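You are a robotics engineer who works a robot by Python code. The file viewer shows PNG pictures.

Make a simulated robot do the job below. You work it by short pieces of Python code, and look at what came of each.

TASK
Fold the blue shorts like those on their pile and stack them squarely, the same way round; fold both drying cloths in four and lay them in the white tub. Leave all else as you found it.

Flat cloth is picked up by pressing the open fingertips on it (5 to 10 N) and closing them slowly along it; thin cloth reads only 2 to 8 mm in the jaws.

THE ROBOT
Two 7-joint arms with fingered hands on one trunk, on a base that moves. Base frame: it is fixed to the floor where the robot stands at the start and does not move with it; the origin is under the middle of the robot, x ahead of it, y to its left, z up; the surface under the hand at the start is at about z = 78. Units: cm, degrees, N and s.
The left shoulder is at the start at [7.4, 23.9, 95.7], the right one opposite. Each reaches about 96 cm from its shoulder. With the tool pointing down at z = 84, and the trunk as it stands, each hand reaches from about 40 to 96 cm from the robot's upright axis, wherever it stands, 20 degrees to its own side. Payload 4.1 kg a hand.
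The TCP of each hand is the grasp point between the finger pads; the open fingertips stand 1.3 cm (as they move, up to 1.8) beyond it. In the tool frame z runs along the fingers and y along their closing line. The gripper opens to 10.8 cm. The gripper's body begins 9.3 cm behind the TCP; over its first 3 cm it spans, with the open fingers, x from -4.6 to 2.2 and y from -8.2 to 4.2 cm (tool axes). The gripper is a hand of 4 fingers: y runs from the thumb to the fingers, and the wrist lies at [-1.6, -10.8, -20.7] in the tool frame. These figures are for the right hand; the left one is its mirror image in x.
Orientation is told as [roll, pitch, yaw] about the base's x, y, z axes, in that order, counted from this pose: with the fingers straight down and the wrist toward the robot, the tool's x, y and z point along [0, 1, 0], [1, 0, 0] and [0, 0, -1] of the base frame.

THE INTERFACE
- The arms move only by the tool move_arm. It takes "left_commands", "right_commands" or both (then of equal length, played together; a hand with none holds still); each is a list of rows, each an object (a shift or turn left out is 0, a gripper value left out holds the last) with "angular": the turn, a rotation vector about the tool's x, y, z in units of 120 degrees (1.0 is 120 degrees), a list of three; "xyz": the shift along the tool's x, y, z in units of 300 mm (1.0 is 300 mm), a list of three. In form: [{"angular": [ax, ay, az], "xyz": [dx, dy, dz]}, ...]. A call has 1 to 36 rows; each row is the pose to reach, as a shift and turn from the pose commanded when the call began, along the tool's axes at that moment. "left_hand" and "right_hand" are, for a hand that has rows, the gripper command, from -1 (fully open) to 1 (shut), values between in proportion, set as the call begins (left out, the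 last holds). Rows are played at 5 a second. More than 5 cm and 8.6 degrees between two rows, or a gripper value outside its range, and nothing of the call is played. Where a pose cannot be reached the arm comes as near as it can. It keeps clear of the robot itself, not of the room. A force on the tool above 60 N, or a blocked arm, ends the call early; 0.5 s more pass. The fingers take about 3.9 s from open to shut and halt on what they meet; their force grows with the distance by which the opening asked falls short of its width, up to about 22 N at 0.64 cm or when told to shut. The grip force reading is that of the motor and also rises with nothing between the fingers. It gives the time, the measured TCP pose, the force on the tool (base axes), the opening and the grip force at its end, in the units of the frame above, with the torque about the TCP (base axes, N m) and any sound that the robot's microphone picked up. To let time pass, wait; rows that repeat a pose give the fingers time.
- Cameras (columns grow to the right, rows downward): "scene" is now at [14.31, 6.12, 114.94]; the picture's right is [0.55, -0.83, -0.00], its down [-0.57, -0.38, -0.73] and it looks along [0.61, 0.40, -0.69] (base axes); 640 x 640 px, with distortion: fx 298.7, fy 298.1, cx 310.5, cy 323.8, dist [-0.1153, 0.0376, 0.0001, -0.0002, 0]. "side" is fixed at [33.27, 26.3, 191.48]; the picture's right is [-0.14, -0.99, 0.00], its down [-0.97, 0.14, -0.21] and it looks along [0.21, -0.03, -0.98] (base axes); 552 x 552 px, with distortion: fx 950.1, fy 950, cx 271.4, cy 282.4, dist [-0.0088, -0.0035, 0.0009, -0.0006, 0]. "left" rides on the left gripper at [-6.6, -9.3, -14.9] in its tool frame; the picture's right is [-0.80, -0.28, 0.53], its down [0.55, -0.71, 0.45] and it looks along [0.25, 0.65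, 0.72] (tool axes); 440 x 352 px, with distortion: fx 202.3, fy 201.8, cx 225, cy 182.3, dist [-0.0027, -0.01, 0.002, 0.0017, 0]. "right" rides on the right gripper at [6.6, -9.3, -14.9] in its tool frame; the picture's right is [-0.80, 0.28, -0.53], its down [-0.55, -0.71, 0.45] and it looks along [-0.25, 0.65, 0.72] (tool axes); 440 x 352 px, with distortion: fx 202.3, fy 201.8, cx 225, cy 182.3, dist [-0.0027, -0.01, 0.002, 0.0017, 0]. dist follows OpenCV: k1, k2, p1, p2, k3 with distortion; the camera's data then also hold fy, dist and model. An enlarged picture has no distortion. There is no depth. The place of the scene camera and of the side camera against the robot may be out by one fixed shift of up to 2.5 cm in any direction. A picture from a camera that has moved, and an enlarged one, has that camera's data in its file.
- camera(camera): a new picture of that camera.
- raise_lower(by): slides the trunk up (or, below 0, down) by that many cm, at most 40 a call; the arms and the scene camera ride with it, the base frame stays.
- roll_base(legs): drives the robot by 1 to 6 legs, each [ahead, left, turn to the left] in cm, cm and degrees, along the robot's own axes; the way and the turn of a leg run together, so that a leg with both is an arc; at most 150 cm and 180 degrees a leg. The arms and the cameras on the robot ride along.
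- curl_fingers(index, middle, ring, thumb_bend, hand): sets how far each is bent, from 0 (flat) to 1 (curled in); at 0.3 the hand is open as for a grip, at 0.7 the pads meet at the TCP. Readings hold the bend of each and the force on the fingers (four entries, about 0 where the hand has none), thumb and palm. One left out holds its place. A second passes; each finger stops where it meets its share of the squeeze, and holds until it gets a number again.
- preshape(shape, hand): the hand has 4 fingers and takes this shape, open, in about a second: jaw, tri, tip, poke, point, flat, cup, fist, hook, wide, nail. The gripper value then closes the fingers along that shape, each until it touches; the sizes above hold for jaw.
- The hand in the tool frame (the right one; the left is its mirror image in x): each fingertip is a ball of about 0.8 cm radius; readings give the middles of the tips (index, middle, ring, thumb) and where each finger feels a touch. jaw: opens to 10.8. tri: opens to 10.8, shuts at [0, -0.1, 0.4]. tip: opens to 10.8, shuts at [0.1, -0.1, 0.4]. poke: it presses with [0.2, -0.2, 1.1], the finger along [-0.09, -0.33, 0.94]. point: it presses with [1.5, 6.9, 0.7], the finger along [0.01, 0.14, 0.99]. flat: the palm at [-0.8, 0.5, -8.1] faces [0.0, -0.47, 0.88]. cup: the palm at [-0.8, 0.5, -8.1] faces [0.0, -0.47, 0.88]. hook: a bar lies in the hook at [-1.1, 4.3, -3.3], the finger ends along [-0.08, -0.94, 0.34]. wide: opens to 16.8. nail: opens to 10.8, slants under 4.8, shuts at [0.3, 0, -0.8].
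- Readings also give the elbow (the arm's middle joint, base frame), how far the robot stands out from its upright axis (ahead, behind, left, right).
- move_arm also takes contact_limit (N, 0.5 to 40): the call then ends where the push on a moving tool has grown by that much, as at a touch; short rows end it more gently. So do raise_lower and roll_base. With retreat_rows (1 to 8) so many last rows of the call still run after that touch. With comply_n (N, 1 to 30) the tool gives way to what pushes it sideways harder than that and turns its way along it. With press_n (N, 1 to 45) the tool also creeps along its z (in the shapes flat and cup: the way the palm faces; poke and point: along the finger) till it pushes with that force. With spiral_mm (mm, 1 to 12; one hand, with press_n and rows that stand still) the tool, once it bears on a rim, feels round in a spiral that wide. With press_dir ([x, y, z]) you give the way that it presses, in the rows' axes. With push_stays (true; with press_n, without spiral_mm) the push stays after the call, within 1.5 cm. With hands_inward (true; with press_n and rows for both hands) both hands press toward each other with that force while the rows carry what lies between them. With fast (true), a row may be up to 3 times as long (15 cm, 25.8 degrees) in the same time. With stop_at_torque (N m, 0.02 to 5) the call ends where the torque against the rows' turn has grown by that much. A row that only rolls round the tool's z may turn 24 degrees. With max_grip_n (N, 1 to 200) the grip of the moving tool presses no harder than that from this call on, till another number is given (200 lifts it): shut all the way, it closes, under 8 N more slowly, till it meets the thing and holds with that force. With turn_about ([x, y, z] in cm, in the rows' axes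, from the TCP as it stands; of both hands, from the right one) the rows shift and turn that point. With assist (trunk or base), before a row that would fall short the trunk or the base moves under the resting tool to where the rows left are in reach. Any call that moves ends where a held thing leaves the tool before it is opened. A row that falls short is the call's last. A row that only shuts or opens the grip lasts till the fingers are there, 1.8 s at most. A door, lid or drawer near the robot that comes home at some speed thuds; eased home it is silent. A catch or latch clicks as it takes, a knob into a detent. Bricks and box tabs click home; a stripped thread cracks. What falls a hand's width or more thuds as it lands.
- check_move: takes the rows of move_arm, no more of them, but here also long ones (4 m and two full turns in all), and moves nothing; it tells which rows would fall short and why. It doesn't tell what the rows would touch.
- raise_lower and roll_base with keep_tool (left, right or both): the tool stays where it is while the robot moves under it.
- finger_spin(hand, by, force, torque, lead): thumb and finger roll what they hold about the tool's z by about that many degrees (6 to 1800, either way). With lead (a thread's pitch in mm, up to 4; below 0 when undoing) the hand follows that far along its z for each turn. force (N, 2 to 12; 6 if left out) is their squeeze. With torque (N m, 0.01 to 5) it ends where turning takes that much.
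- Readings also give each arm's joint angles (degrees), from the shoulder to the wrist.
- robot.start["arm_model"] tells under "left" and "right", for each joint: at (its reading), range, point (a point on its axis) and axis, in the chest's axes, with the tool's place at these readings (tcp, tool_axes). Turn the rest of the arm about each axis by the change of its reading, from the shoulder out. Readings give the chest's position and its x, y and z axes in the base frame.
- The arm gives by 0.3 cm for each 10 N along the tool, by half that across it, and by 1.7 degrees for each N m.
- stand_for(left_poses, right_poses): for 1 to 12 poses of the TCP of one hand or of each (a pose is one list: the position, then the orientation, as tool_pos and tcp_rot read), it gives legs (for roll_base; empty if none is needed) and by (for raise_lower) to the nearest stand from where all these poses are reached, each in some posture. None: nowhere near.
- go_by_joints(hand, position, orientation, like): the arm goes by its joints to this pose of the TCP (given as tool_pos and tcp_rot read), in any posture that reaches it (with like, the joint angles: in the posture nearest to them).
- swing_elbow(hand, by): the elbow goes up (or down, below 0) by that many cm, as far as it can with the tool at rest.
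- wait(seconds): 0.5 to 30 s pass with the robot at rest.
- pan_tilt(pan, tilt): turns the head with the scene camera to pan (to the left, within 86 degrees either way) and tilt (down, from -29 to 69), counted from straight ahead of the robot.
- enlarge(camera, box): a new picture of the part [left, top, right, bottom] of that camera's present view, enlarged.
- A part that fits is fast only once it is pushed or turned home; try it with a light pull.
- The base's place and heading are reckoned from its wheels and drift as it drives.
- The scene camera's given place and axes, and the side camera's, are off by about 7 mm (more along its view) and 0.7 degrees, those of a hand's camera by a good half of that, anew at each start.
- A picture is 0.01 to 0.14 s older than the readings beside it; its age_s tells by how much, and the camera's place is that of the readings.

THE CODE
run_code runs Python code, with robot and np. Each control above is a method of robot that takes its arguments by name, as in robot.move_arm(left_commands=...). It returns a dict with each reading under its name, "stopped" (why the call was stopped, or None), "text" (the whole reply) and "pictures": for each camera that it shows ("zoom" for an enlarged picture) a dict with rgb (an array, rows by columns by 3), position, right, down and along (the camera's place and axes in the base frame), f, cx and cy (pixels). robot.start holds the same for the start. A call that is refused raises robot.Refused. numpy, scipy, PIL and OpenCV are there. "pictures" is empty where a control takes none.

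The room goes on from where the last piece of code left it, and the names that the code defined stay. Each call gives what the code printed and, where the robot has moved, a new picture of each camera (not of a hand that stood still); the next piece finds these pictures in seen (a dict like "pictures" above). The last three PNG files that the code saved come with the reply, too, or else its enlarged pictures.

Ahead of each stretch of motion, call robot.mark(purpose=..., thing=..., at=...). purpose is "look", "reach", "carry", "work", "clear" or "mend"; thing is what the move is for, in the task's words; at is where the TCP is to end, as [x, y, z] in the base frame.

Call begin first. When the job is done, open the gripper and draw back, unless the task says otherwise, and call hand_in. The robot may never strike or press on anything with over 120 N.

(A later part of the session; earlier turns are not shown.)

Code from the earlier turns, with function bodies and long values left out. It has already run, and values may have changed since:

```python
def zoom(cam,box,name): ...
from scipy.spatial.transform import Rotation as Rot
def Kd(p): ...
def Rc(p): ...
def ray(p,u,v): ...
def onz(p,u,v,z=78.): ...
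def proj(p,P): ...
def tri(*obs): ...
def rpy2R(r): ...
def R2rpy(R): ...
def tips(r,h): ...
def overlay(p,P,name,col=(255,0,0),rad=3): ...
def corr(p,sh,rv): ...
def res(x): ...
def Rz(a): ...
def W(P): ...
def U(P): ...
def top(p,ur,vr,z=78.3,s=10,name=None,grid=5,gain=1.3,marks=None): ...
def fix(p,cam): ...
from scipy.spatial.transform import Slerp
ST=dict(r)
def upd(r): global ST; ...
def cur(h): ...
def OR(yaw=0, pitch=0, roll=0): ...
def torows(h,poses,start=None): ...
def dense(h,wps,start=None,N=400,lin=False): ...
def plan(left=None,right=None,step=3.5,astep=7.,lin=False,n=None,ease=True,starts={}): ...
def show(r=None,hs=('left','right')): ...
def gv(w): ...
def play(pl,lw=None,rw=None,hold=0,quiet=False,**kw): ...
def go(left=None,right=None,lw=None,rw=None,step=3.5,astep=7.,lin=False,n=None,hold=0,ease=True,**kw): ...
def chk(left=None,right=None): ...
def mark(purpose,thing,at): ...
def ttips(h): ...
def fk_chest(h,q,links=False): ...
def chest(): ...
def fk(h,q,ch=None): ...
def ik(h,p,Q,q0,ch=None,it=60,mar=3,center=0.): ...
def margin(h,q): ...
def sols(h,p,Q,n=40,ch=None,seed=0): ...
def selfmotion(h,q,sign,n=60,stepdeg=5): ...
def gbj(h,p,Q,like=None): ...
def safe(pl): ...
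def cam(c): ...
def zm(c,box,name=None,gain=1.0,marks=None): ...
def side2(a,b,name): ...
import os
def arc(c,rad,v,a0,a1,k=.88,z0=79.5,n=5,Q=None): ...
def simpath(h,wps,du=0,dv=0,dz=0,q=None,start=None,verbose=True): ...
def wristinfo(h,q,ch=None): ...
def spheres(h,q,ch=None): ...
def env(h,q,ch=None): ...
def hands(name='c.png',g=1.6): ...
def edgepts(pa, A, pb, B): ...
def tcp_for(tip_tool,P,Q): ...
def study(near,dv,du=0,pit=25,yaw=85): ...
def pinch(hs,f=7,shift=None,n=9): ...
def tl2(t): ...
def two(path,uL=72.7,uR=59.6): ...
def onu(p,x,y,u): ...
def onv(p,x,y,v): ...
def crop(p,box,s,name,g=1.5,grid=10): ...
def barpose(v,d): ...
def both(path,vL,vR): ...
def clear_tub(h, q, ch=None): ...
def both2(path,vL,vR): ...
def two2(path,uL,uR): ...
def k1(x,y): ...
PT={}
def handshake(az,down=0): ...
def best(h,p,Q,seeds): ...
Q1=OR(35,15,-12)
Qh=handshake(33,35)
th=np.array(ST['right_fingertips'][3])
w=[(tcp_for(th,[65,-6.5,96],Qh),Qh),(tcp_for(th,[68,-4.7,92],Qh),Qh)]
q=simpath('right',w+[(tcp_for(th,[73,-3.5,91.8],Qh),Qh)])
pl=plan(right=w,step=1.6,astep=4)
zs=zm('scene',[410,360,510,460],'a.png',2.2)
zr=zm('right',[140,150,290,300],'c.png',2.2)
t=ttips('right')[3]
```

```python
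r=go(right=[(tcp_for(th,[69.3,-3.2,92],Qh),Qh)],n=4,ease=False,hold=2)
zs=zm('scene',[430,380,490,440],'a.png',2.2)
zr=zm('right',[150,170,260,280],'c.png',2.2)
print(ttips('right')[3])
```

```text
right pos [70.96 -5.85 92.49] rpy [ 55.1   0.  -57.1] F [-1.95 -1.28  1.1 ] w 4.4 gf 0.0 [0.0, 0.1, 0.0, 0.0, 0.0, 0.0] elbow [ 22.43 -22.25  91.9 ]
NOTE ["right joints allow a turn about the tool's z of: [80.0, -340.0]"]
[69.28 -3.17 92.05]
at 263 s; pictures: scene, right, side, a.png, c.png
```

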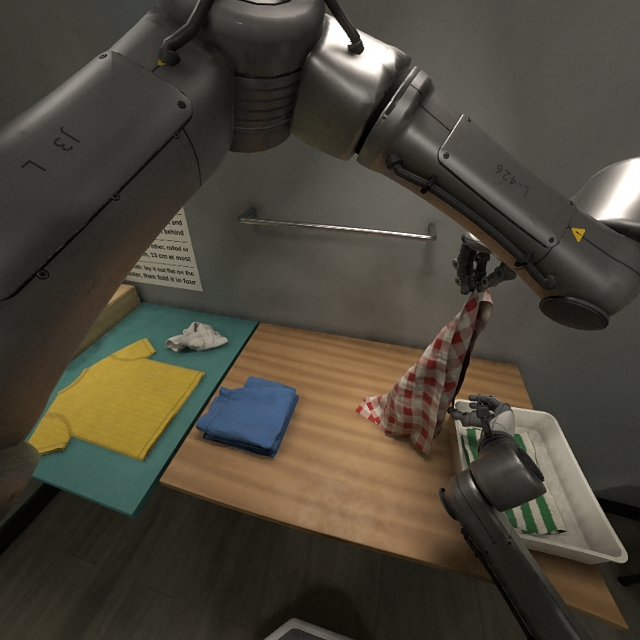

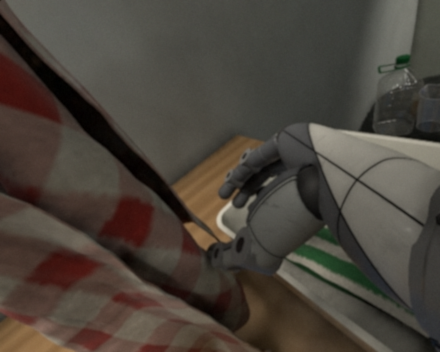

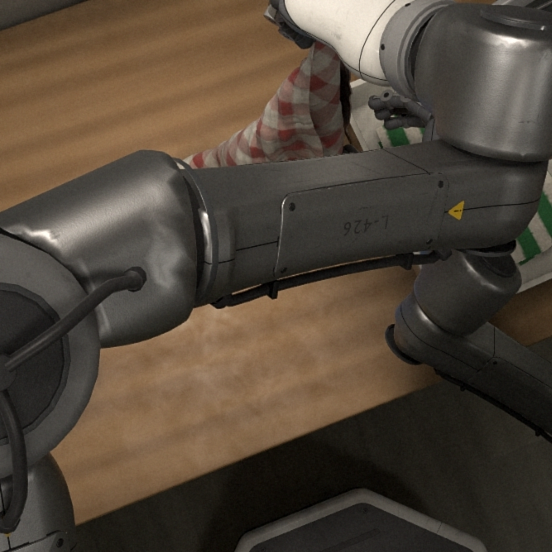

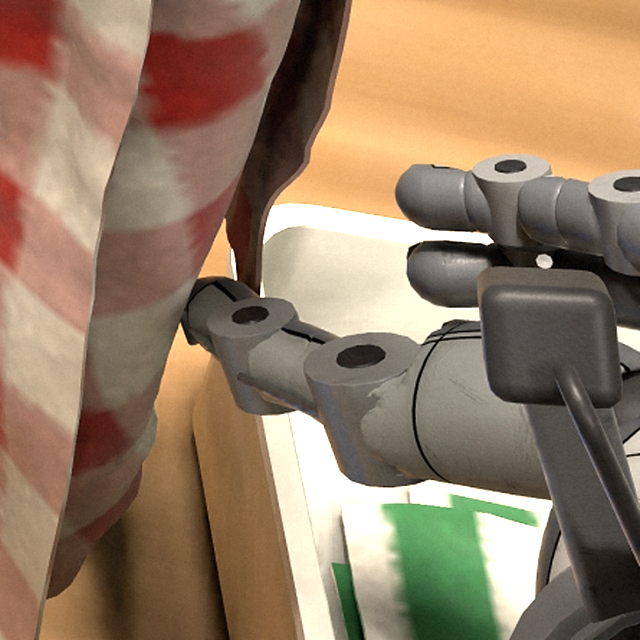

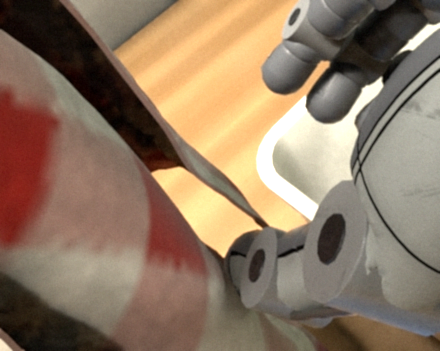

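```python
r=go(right=[(tcp_for(th,[71.3,-3.0,92.1],Qh),Qh),(tcp_for(th,[73.1,-3.1,92.2],Qh),Qh)],n=5,ease=False,hold=1)
zs=zm('scene',[430,375,490,435],'a.png',2.2)
zr=zm('right',[150,160,270,280],'c.png',2.2)
print(ttips('right'))
```

```text
right pos [74.81 -5.73 92.59] rpy [ 55.    0.1 -56.5] F [-0.74  1.21  0.1 ] w 4.4 gf 0.0 [0.0, 0.1, 0.0, 0.0, 0.0, 0.0] elbow [ 25.6  -21.47  92.5 ]
NOTE ["right joints allow a turn about the tool's z of: [90.0, -340.0]"]
[[77.18 -7.72 93.06]
 [76.28 -8.36 91.5 ]
 [75.31 -9.15 90.26]
 [73.1  -3.07 92.16]]
at 269 s; pictures: scene, right, side, a.png, c.png
```

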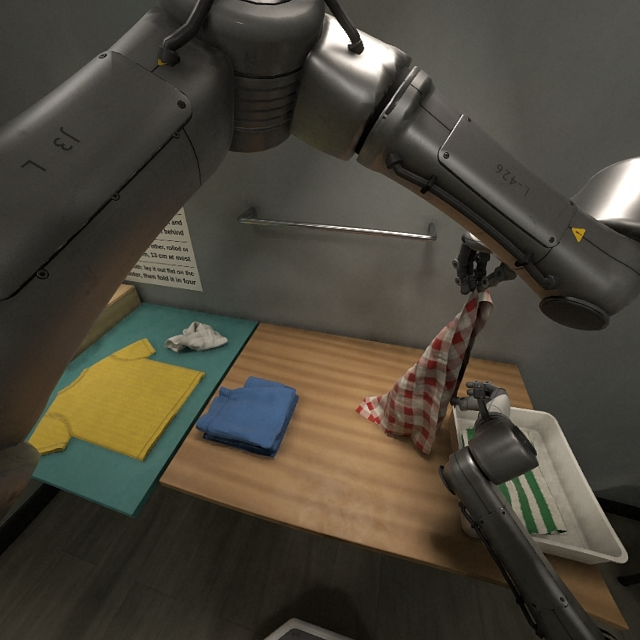

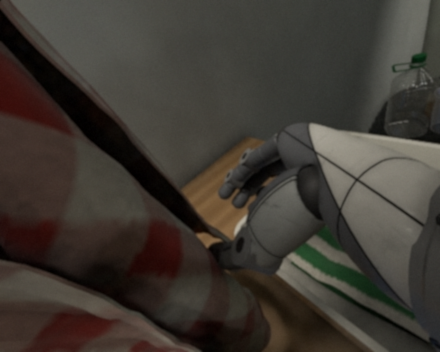

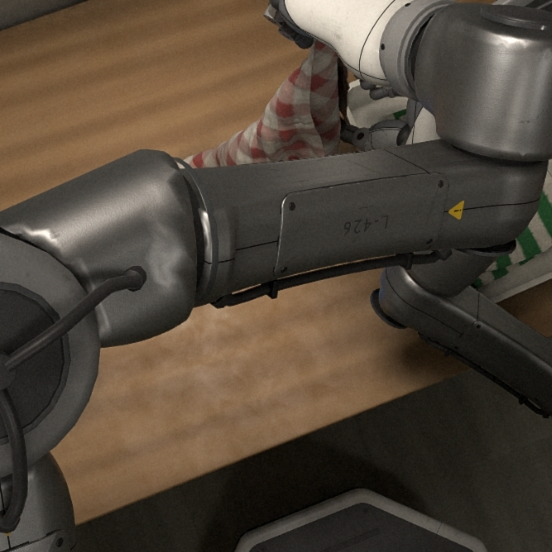

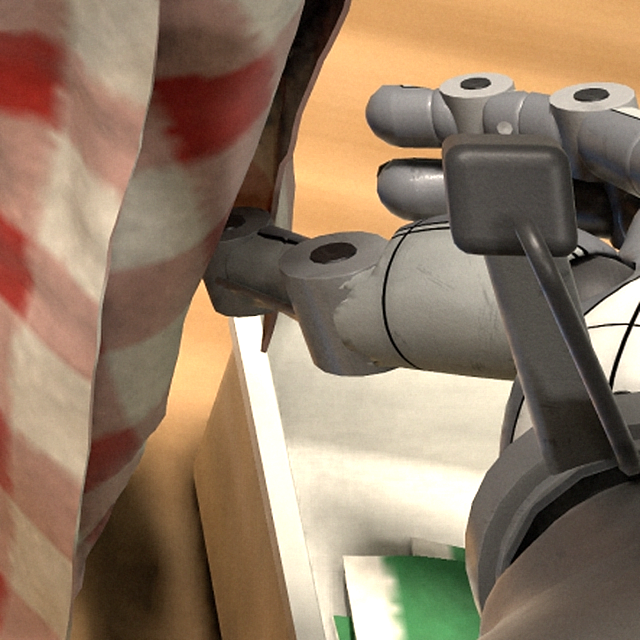

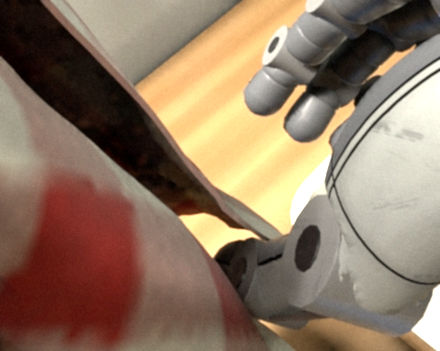

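```python
p_=cur('right')[0]
r=play({'right':[(p_-Qh[:,1]*1.3*min(1,(i+1)/7),Qh) for i in range(11)]},rw=0)
print(ST['right_fingertips'])
zs=zm('scene',[430,375,490,435],'a.png',2.2)
zr=zm('right',[150,160,270,280],'c.png',2.2)
```

```text
right pos [74.11 -4.65 92.62] rpy [ 54.9  -0.3 -57. ] F [ 0.81 -1.33  1.3 ] w 0.0 gf 22.0 [0.1, 0.0, 0.0, 0.0, 0.0, 0.0] elbow [ 25.42 -20.91  92.2 ]
NOTE ["right joints allow a turn about the tool's z of: [90.0, -60.0]"]
[[1.04, 0.16, 0.4], [-0.82, 0.13, 0.39], [-2.72, -0.04, 0.0], [0.11, -0.77, 0.34]]
at 272 s; pictures: scene, right, side, a.png, c.png
```

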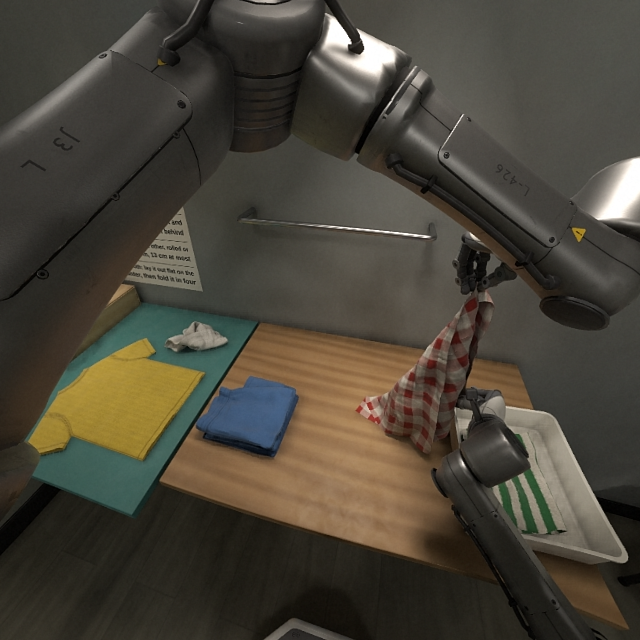

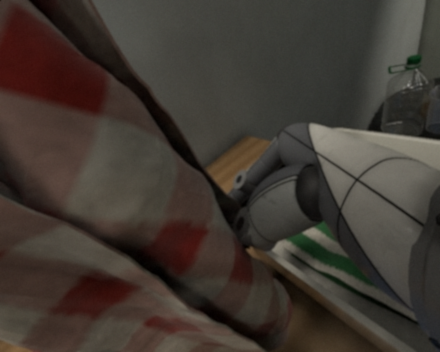

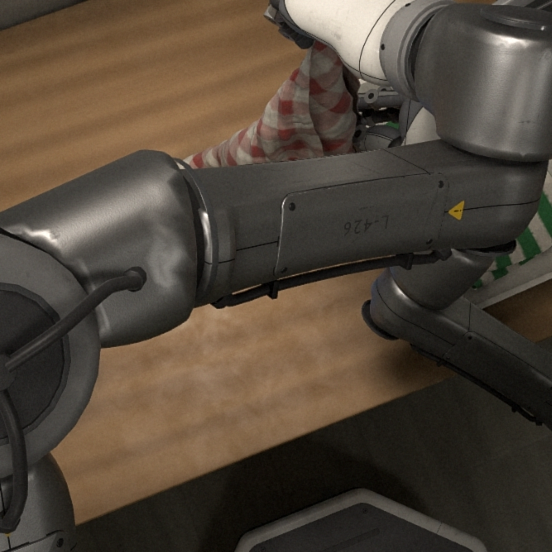

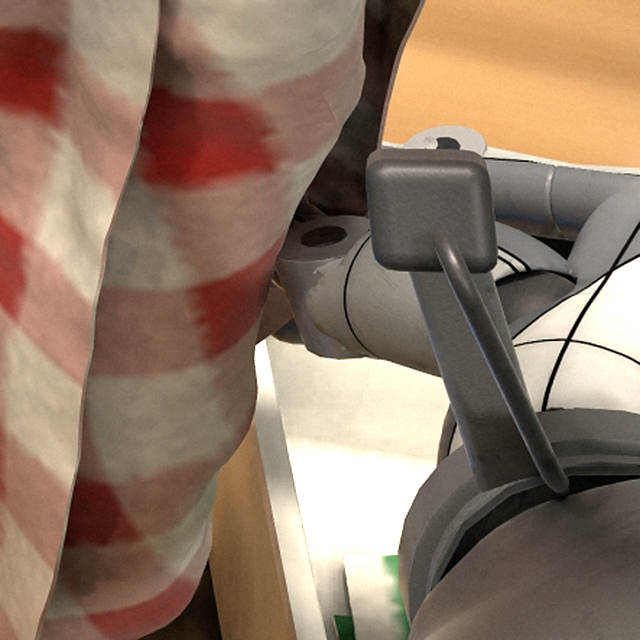

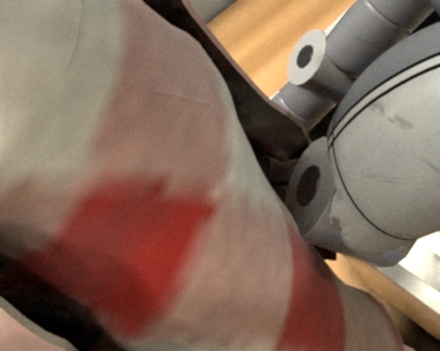

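```python
mark('work','checked drying cloth',[74,28,129])
def sl(Qa,Qb,t): return Slerp([0,1],Rot.from_matrix([Qa,Qb]))([t]).as_matrix()[0]
QLe,QRe=OR(-10,25),OR(10,25)
Lp=[[73,10,124],[74,20,127],[74,26,129],[74,28,129]];Rp=[[75,-5,101],[75,-3,112],[74,-1,122],[74,-.3,129]]
w=dict(left=[(p,sl(Q1,QLe,t)) for p,t in zip(Lp,(.25,.55,.85,1))],right=[(p,sl(Qh,QRe,t)) for p,t in zip(Rp,(.2,.5,.8,1))])
pl=plan(**w,step=2.0,astep=5)
print(len(pl['left']),max(np.linalg.norm(a[0]-b[0]) for a,b in zip(pl['left'],pl['right'])))
if safe(pl): r=play(pl,hold=4)
print(ST['left_joint angles'],ST['right_joint angles'],ST['left_fingertips'],ST['right_fingertips'])
hands()
```

```text
21 29.43716352031516
left pos [ 73.88  28.02 129.03] rpy [ -0.  -25.2  -9.8] F [-1.86 -0.89  1.5 ] w 0.0 gf 22.3 [0.0, 0.0, 0.0, 0.1, 0.0, 0.0] elbow [ 38.64  61.99 149.7 ]
right pos [ 73.93  -0.37 129.02] rpy [  0.3 -25.    9.5] F [-0.11  1.67 -0.9 ] w 0.0 gf 22.4 [0.0, 0.0, 0.1, 0.1, 0.0, 0.0] elbow [ 47.85 -30.72 122.  ]
NOTE ["left joints allow a turn about the tool's z of: [50.0, -140.0]", "right joints allow a turn about the tool's z of: [100.0, -240.0]"]
[118.7, 72.0, -110.3, 129.0, 39.0, -53.1, 99.4] [63.8, 48.0, -33.7, 126.9, 36.7, -93.7, 59.0] [[-0.71, 0.78, 0.45], [0.98, 0.35, 0.46], [2.81, 0.02, 0.01], [-0.18, -0.2, 0.18]] [[0.93, 0.19, 0.42], [-0.82, 0.24, 0.51], [-2.72, -0.04, 0.0], [0.06, -0.62, 0.34]]
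at 279 s; pictures: scene, right, left, side, c.png
```

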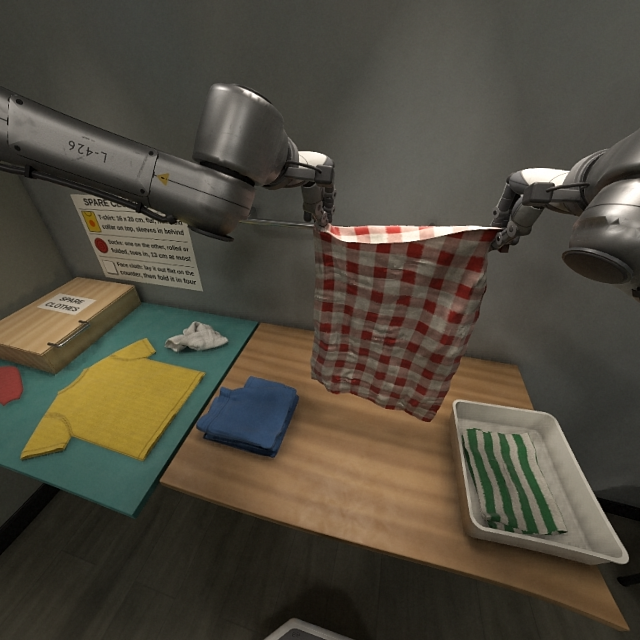

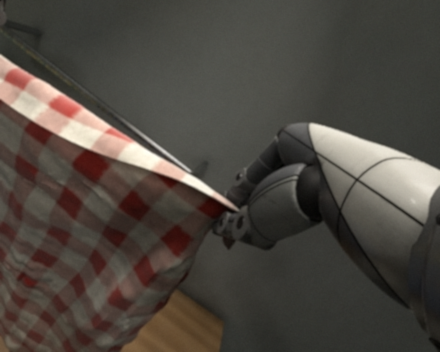

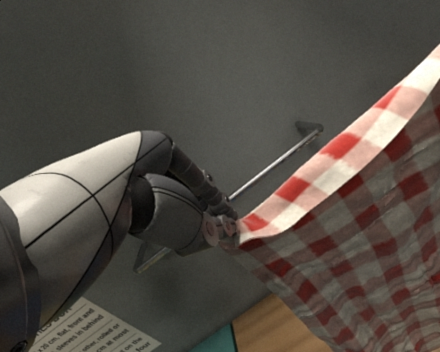

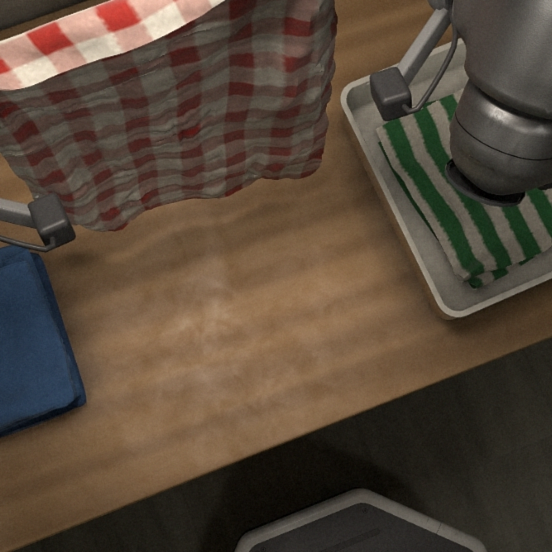

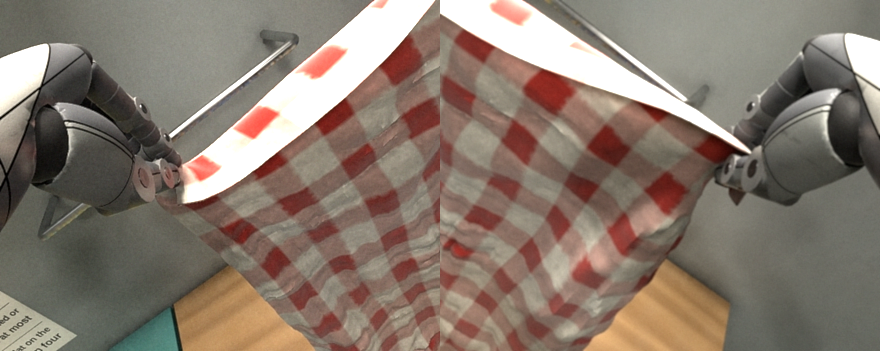

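```python
s=cam('scene');d_=cam('side')
print(onv(s,312,377,29),onu(s,312,377,75),onu(s,428,421,75),U(tri((s,428,421),(d_,305,178))[0]),U(tri((s,328,391),(d_,105,232))[0]))
def both3(path,vL=28.1,vR=-.3):
    return dict(left=[([u,vL,z],OR(-y,t)) for u,z,t,y in path],right=[([u,vR,z],OR(y,t)) for u,z,t,y in path])
ph1=[(66,127,20,12),(59,124,14,14),(61,120.5,12,14),(69,114,10,12),(79,105.5,8,10),(88,98,8,10)]
ph2=[(83,96.5,12,10),(75,93,18,10),(69,87,22,12),(64.5,81,24,12)]
w=both3(ph1+ph2)
for h in w: q=simpath(h,w[h])
chk(**w)
```

```text
[71.58 29.   91.79] [75.   29.87 87.85] [75.   -1.51 79.36] [70.35  0.6  85.59] [72.4  24.75 86.84]
    [ 67.  28. 127.] [ 85.  73. -66. 140.  49. -76.  83.] e 0.00 elbow [ 41.  66. 138.]
    [ 59.  28. 124.] [ 74.  71. -50. 143.  56. -87.  83.] e 6.30 elbow [ 41.  67. 133.]
    [ 61.  28. 121.] [ 68.  67. -50. 143.  52. -88.  80.] e 3.88 elbow [ 42.  66. 130.]
    [ 69.  28. 114.] [ 71.  65. -67. 134.  43. -75.  79.] e 0.00 elbow [ 44.  65. 129.]
    [ 79.  28. 106.] [ 64.  53. -66. 112.  38. -68.  69.] e 0.00 elbow [ 47.  60. 122.]
    [88. 28. 98.] [ 59.  39. -61.  86.  34. -58.  55.] e 0.00 elbow [ 49.  54. 115.]
    [83. 28. 97.] [ 49.  40. -55.  97.  23. -62.  58.] e 0.00 elbow [ 45.  56. 110.]
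    [75. 28. 93.] [ 32.  39. -50. 110.   4. -64.  60.] e 0.00 elbow [ 37.  58. 103.]
    [69. 28. 87.] [ 16.  34. -46. 112. -10. -56.  55.] e 0.00 elbow [28. 56. 97.]
    [64. 28. 81.] [  5.  29. -44. 108. -23. -46.  56.] e 0.00 elbow [21. 54. 93.]
left du 0 dv 0 dz 0 worst 6.30 margin 1
    [ 67.  -0. 127.] [ 82.  70. -61. 140.  49. -79.  81.] e 0.00 elbow [ 42. -38. 136.]
    [ 59.  -0. 124.] [ 75.  71. -51. 143.  56. -87.  83.] e 6.07 elbow [ 41. -39. 133.]
    [ 61.  -0. 121.] [ 70.  67. -52. 143.  52. -87.  80.] e 3.69 elbow [ 42. -38. 130.]
    [ 69.  -0. 114.] [ 72.  65. -67. 134.  43. -75.  79.] e 0.00 elbow [ 44. -37. 129.]
    [ 79.  -0. 106.] [ 64.  53. -66. 112.  38. -68.  69.] e 0.00 elbow [ 47. -33. 122.]
    [88. -0. 98.] [ 59.  39. -61.  86.  34. -58.  55.] e 0.00 elbow [ 49. -26. 115.]
    [83. -0. 97.] [ 49.  40. -55.  97.  23. -62.  58.] e 0.00 elbow [ 45. -28. 110.]
    [75. -0. 93.] [ 33.  38. -50. 110.   5. -64.  59.] e 0.00 elbow [ 37. -30. 103.]
    [69. -0. 87.] [ 17.  33. -46. 112. -10. -56.  55.] e 0.00 elbow [ 28. -29.  96.]
    [64. -0. 81.] [  6.  29. -44. 108. -22. -46.  56.] e 0.00 elbow [ 21. -27.  93.]
right du 0 dv 0 dz 0 worst 6.07 margin 1
left hand would fall short: row 2, 3 (row 2: joint 3, 4 at its end (1 is at the shoulder); short by 3.0 cm and 2.0 degrees; another posture of the arm reaches the last pose; with assist the robot looks for a place from which the rows are in reach)
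right hand would fall short: row 2, 3 (row 2: joint 4, 6 at its end (1 is at the shoulder); short by 3.5 cm and 3.0 degrees; another posture of the arm reaches the last pose; with assist the robot looks for a place from which the rows are in reach)
left fingertips at the last pose, as now bent (base frame): [[57.1, 41.7, 80.9], [56.7, 43.4, 80.7], [56.1, 45.2, 81.0], [56.1, 42.2, 80.7]]
right fingertips at the last pose, as now bent (base frame): [[62.9, 15.6, 80.7], [63.7, 14.1, 80.6], [64.2, 12.2, 81.0], [62.6, 14.5, 80.5]]
at 284 s; pictures: scene, side
```

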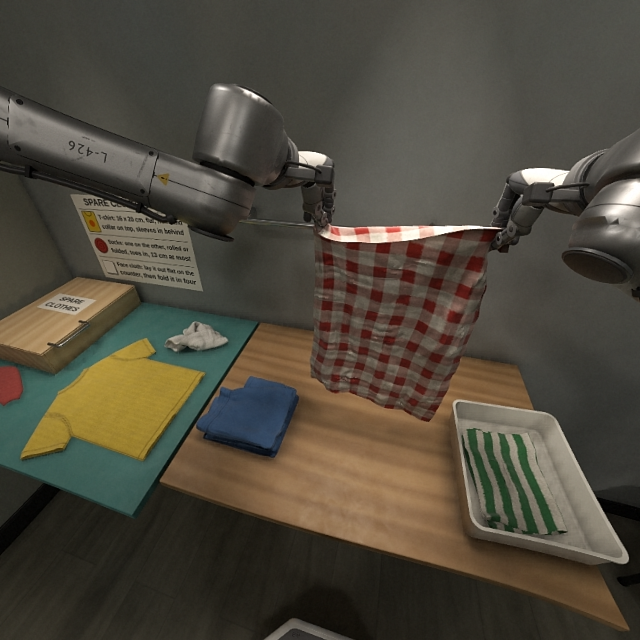

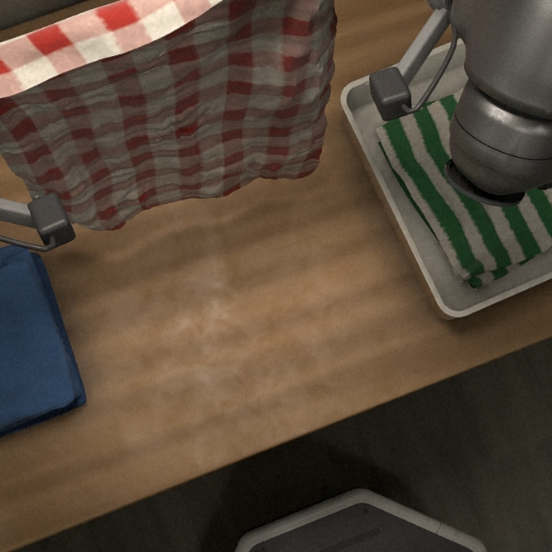

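```python
mark('work','checked drying cloth',[70,28.1,81])
ph1=[(69,126,20,12),(66.3,122.5,16,13),(68,120,14,13),(75,114.5,12,12),(85,106,10,10),(94,98.5,10,10)]
w=both3(ph1)
pl=plan(**w,step=2.0)
if safe(pl): r=play(pl,hold=1)
print(ST['left_fingertips'],ST['right_fingertips'],[env(h,ST[h+'_joint angles']) for h in w])
top(cam('side'),(52,100),(-10,38),s=14,name='_a.png');top(cam('scene'),(52,100),(-10,38),s=14,name='_b.png')
side2('_a.png','_b.png','c.png');os.remove('_a.png');os.remove('_b.png')
```

```text
left pos [94.03 28.01 98.52] rpy [ -0.  -10.  -10.1] F [-0.6  -0.37  0.3 ] w 0.0 gf 21.7 [0.0, 0.0, 0.1, 0.1, 0.0, 0.0] elbow [ 53.44  48.67 131.8 ]
right pos [94.07 -0.38 98.58] rpy [ -0.3 -10.2  10.4] F [ 0.6   1.19 -1.5 ] w 0.0 gf 22.1 [0.0, 0.1, 0.0, 0.0, 0.0, 0.0] elbow [ 49.82 -20.39 113.  ]
NOTE ["left joints allow a turn about the tool's z of: [50.0, -80.0]", "right joints allow a turn about the tool's z of: [80.0, -60.0]"]
[[-0.72, 0.95, 0.44], [0.98, 0.41, 0.46], [2.81, 0.02, 0.01], [-0.17, -0.04, 0.22]] [[0.95, 0.3, 0.38], [-0.82, 0.24, 0.51], [-2.72, -0.04, 0.0], [0.06, -0.62, 0.34]] ['umax 95 zmin 104', 'umax 95 zmin 104']
at 290 s; pictures: scene, right, left, side, c.png
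```

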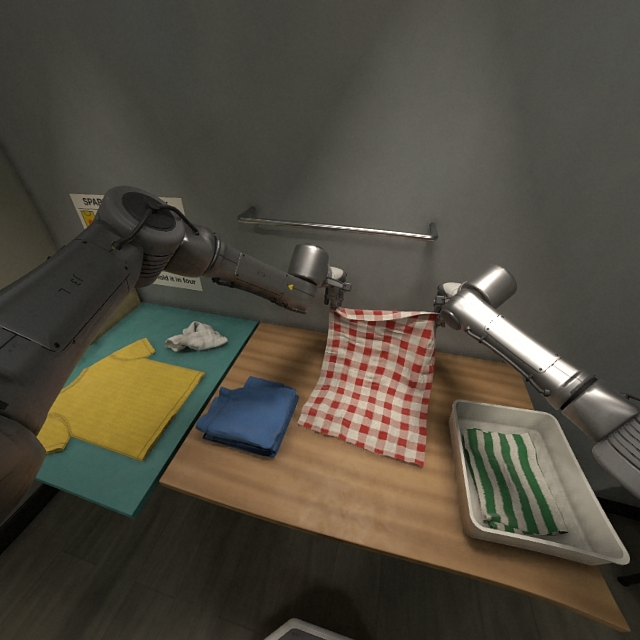

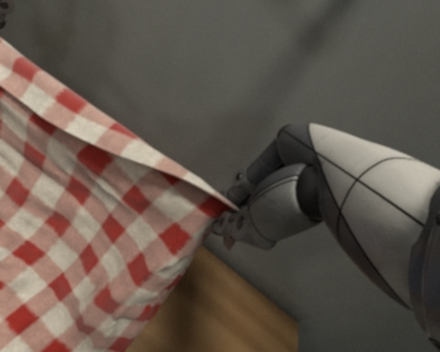

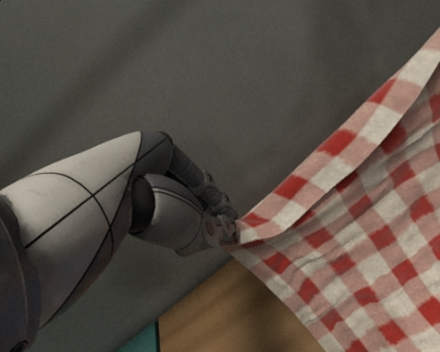

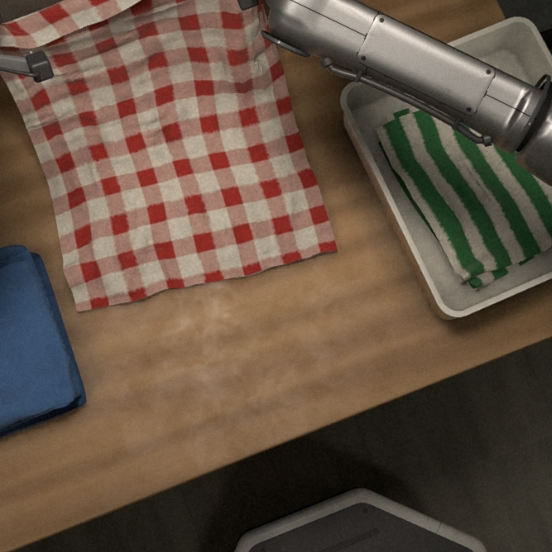

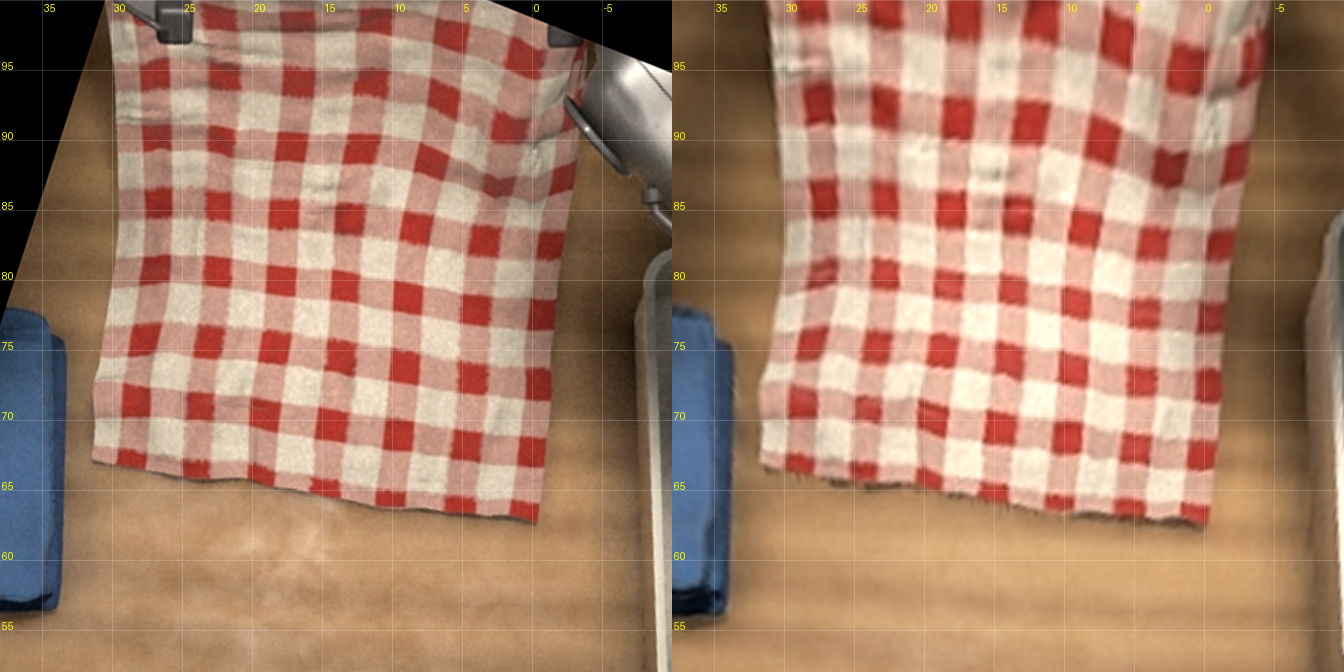

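```python
def QQ(y,t): return OR(y,t)
Lp=[([93,28.1,94.5],OR(-11,12)),([87,28.3,94.5],OR(-12,16)),([80.5,28.7,91],OR(-14,20)),([75.8,29.1,86],OR(-16,24)),([73.6,29.3,82.6],OR(-16,26))]
Rp=[([92,-.2,96],OR(9,12)),([84,.2,96.5],OR(8,16)),([75.5,.9,92.5],OR(6,20)),([69.3,1.4,86.5],OR(4,24)),([66.7,1.7,82.6],OR(4,26))]
pl=plan(left=Lp,right=Rp,step=1.8)
print(max(np.linalg.norm(a[0]-b[0]) for a,b in zip(pl['left'],pl['right'])))
if safe(pl): r=play(pl,hold=1)
print(ST['left_fingertips'],ST['right_fingertips'],[env(h,ST[h+'_joint angles']) for h in w],clear_tub('right',ST['right_joint angles']))
top(cam('side'),(52,100),(-10,38),s=14,name='_a.png');top(cam('scene'),(52,100),(-10,38),s=14,name='_b.png')
side2('_a.png','_b.png','c.png');os.remove('_a.png');os.remove('_b.png')
hands('d.png')
```

```text
28.471206792615817
left pos [73.48 29.32 82.53] rpy [ -0.2 -25.7 -15.8] F [-6.07 -1.73  2.4 ] w 0.0 gf 22.0 [0.1, 0.0, 0.0, 0.0, 0.0, 0.0] elbow [ 42.38  61.71 113.6 ]
right pos [66.63  1.88 82.56] rpy [  0.  -25.8   3.7] F [-0.01  1.24  1.  ] w 0.0 gf 22.6 [0.0, 0.0, 0.0, 0.0, 0.1, 0.1] elbow [ 26.03 -26.51  94.7 ]
NOTE ["left joints allow a turn about the tool's z of: [330.0, -140.0]", "right joints allow a turn about the tool's z of: [80.0, -350.0]"]
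[[-0.72, 1.14, 0.58], [0.95, 0.31, 0.51], [2.81, 0.02, 0.01], [-0.28, 0.04, 0.12]] [[0.95, 0.3, 0.38], [-0.82, 0.24, 0.51], [-2.72, -0.04, 0.0], [0.06, -0.62, 0.34]] ['umax 72 zmin 86', 'umax 65 zmin 86'] 92.7
at 300 s; pictures: scene, right, left, side, c.png, d.png
```

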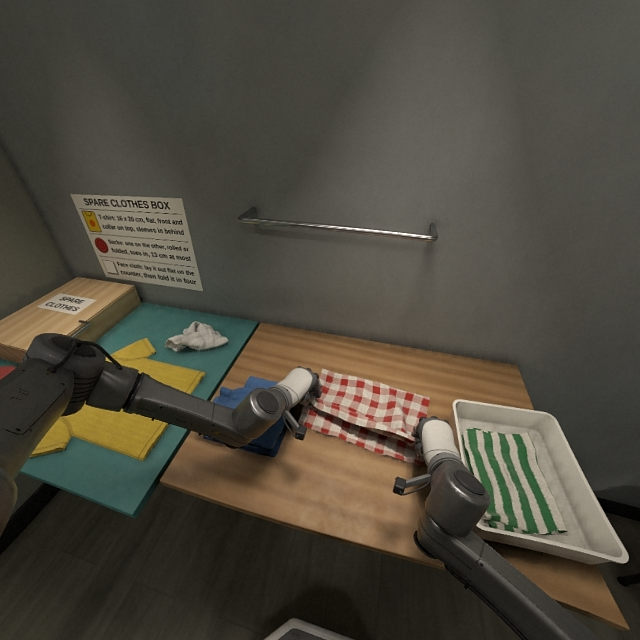

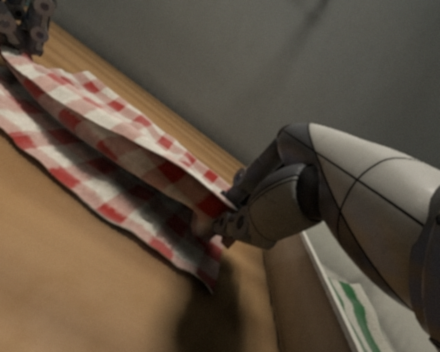

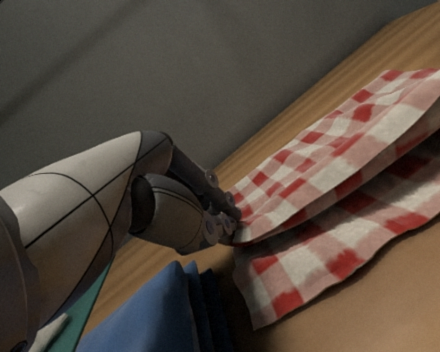

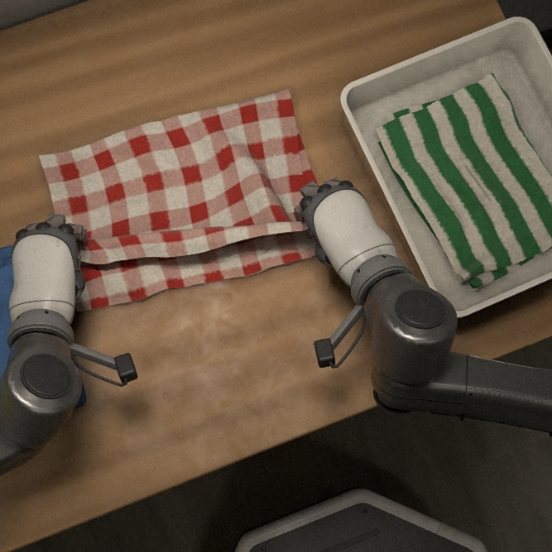

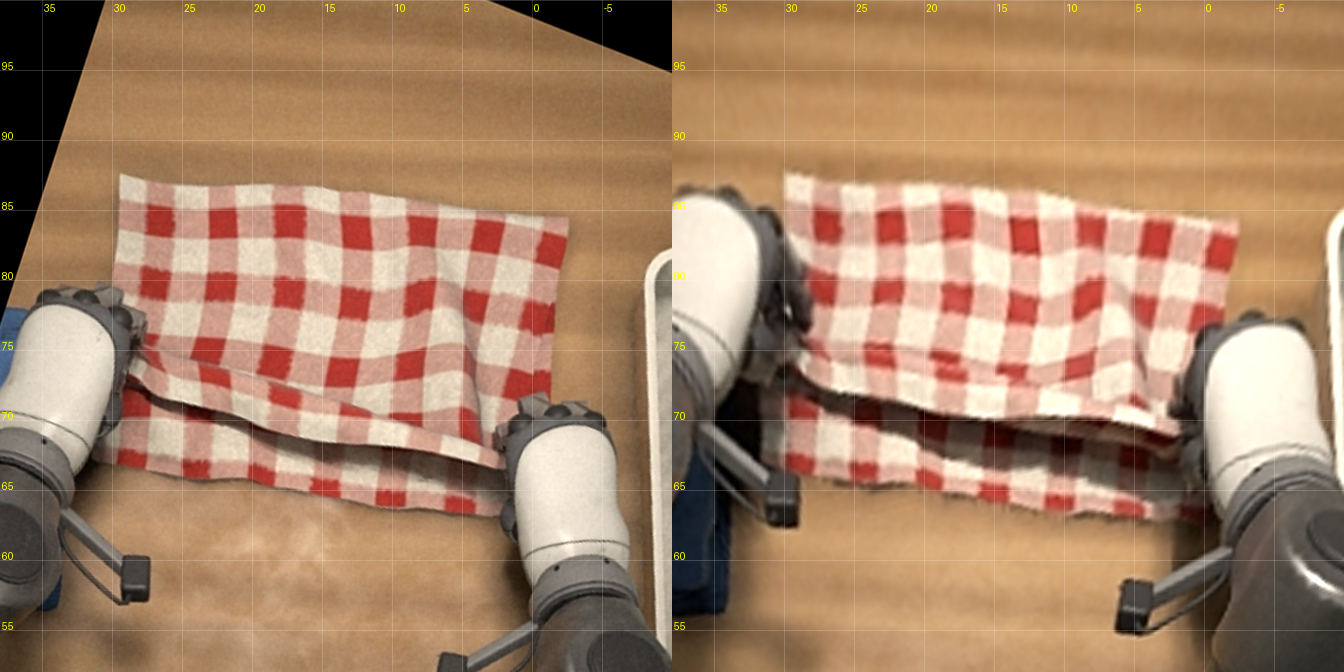

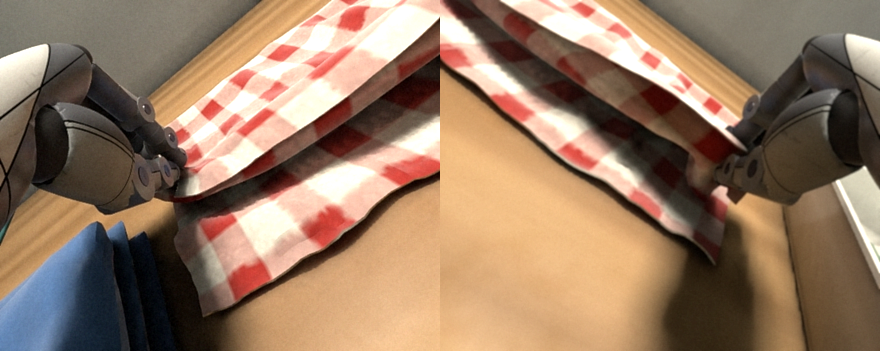

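```python
zs=zm('scene',[290,345,450,505],'a.png',1.5)
zl=zm('left',[215,60,440,330],'b.png',1.5)
zd=zm('side',[30,70,340,380],'c.png',1.5)
```

```text
at 300 s; pictures: a.png, b.png, c.png
```

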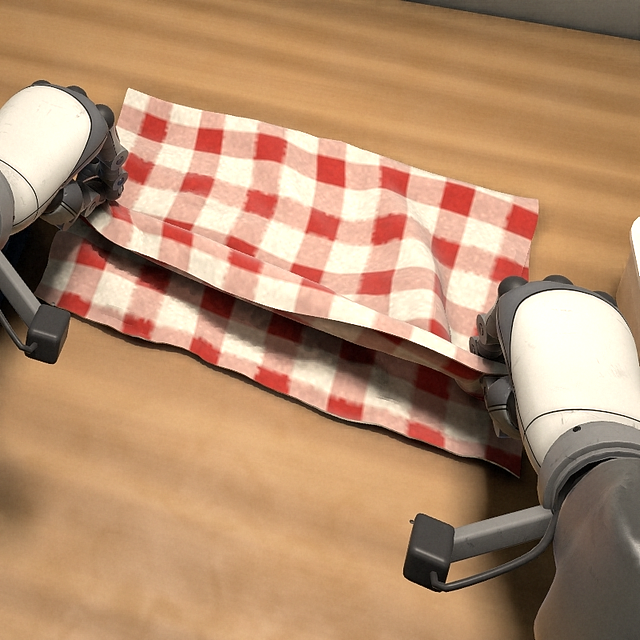

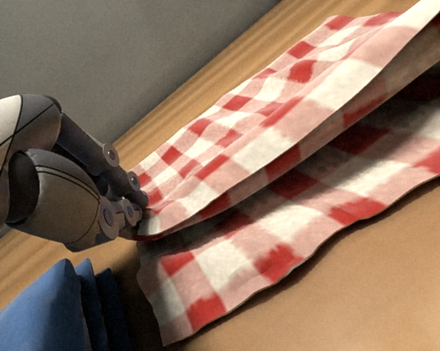

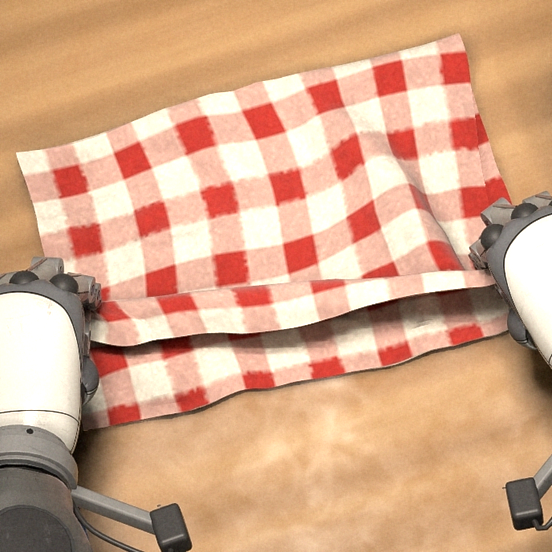

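```python
mark('mend','checked drying cloth',[72,29.3,81])
Lp=[([78,28.9,91],OR(-14,22)),([87,28.4,96.5],OR(-12,18)),([94,28,94],OR(-11,16)),([95.5,28,90],OR(-11,16))]
Rp=[([72,1.2,92.5],OR(6,22)),([82,.2,98.5],OR(8,18)),([90.5,-.3,96],OR(9,16)),([92,-.3,91.5],OR(9,16))]
pl=plan(left=Lp,right=Rp,step=2.2)
print(max(np.linalg.norm(a[0]-b[0]) for a,b in zip(pl['left'],pl['right'])))
if safe(pl): r=play(pl)
top(cam('side'),(52,100),(-10,38),s=14,name='_a.png');top(cam('scene'),(52,100),(-10,38),s=14,name='_b.png')
side2('_a.png','_b.png','b.png');os.remove('_a.png');os.remove('_b.png')
Lp=[([90,28.2,90.5],OR(-12,18)),([84,28.5,90],OR(-13,20)),([78,29,87],OR(-15,24)),([73.6,29.3,83],OR(-16,26))]
Rp=[([86,-.1,92],OR(8,18)),([79,.6,91],OR(7,20)),([72,1.3,87.5],OR(5,24)),([66.9,1.7,83],OR(4,26))]
pl=plan(left=Lp,right=Rp,step=1.6)
if ST['left_finger_force']>15 and ST['right_finger_force']>15 and safe(pl): r=play(pl,hold=1)
print(ST['left_fingertips'],ST['right_fingertips'])
top(cam('side'),(52,100),(-10,38),s=14,name='_a.png');top(cam('scene'),(52,100),(-10,38),s=14,name='_b.png')
side2('_a.png','_b.png','c.png');os.remove('_a.png');os.remove('_b.png')
hands('d.png')
```

```text
28.70867641293067
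left pos [95.56 27.98 90.24] rpy [  0.1 -16.3 -11.3] F [ 0.16 -1.89  0.9 ] w 0.0 gf 22.4 [0.0, 0.0, 0.0, 0.0, 0.0, 0.1] elbow [ 52.61  48.66 121.1 ]
right pos [92.04 -0.23 91.6 ] rpy [ -0.  -16.1   8.8] F [0.79 1.15 1.1 ] w 0.0 gf 22.4 [0.0, 0.0, 0.0, 0.0, 0.1, 0.0] elbow [ 46.26 -21.08 107.3 ]
NOTE ["left joints allow a turn about the tool's z of: [50.0, -70.0]", "right joints allow a turn about the tool's z of: [90.0, -40.0]"]
left pos [73.51 29.22 82.94] rpy [ -0.1 -26.  -15.7] F [-0.78 -1.97 -0.4 ] w 0.0 gf 21.7 [0.0, 0.0, 0.1, 0.1, 0.0, 0.0] elbow [ 41.53  62.02 112.6 ]
right pos [66.85  1.57 82.98] rpy [ -0.1 -25.8   4.2] F [1.89 2.32 1.  ] w 0.0 gf 22.0 [0.0, 0.1, 0.1, 0.1, 0.1, 0.1] elbow [ 25.42 -26.05  94.2 ]
NOTE ["left joints allow a turn about the tool's z of: [330.0, -140.0]", "right joints allow a turn about the tool's z of: [70.0, -350.0]"]
[[-1.28, 0.63, 0.42], [0.86, 0.39, 0.48], [2.81, 0.02, 0.01], [-0.28, 0.04, 0.12]] [[0.95, 0.3, 0.38], [-0.82, 0.24, 0.51], [-2.72, -0.04, 0.0], [0.06, -0.62, 0.34]]
at 309 s; pictures: scene, right, left, side, b.png, c.png, d.png
```

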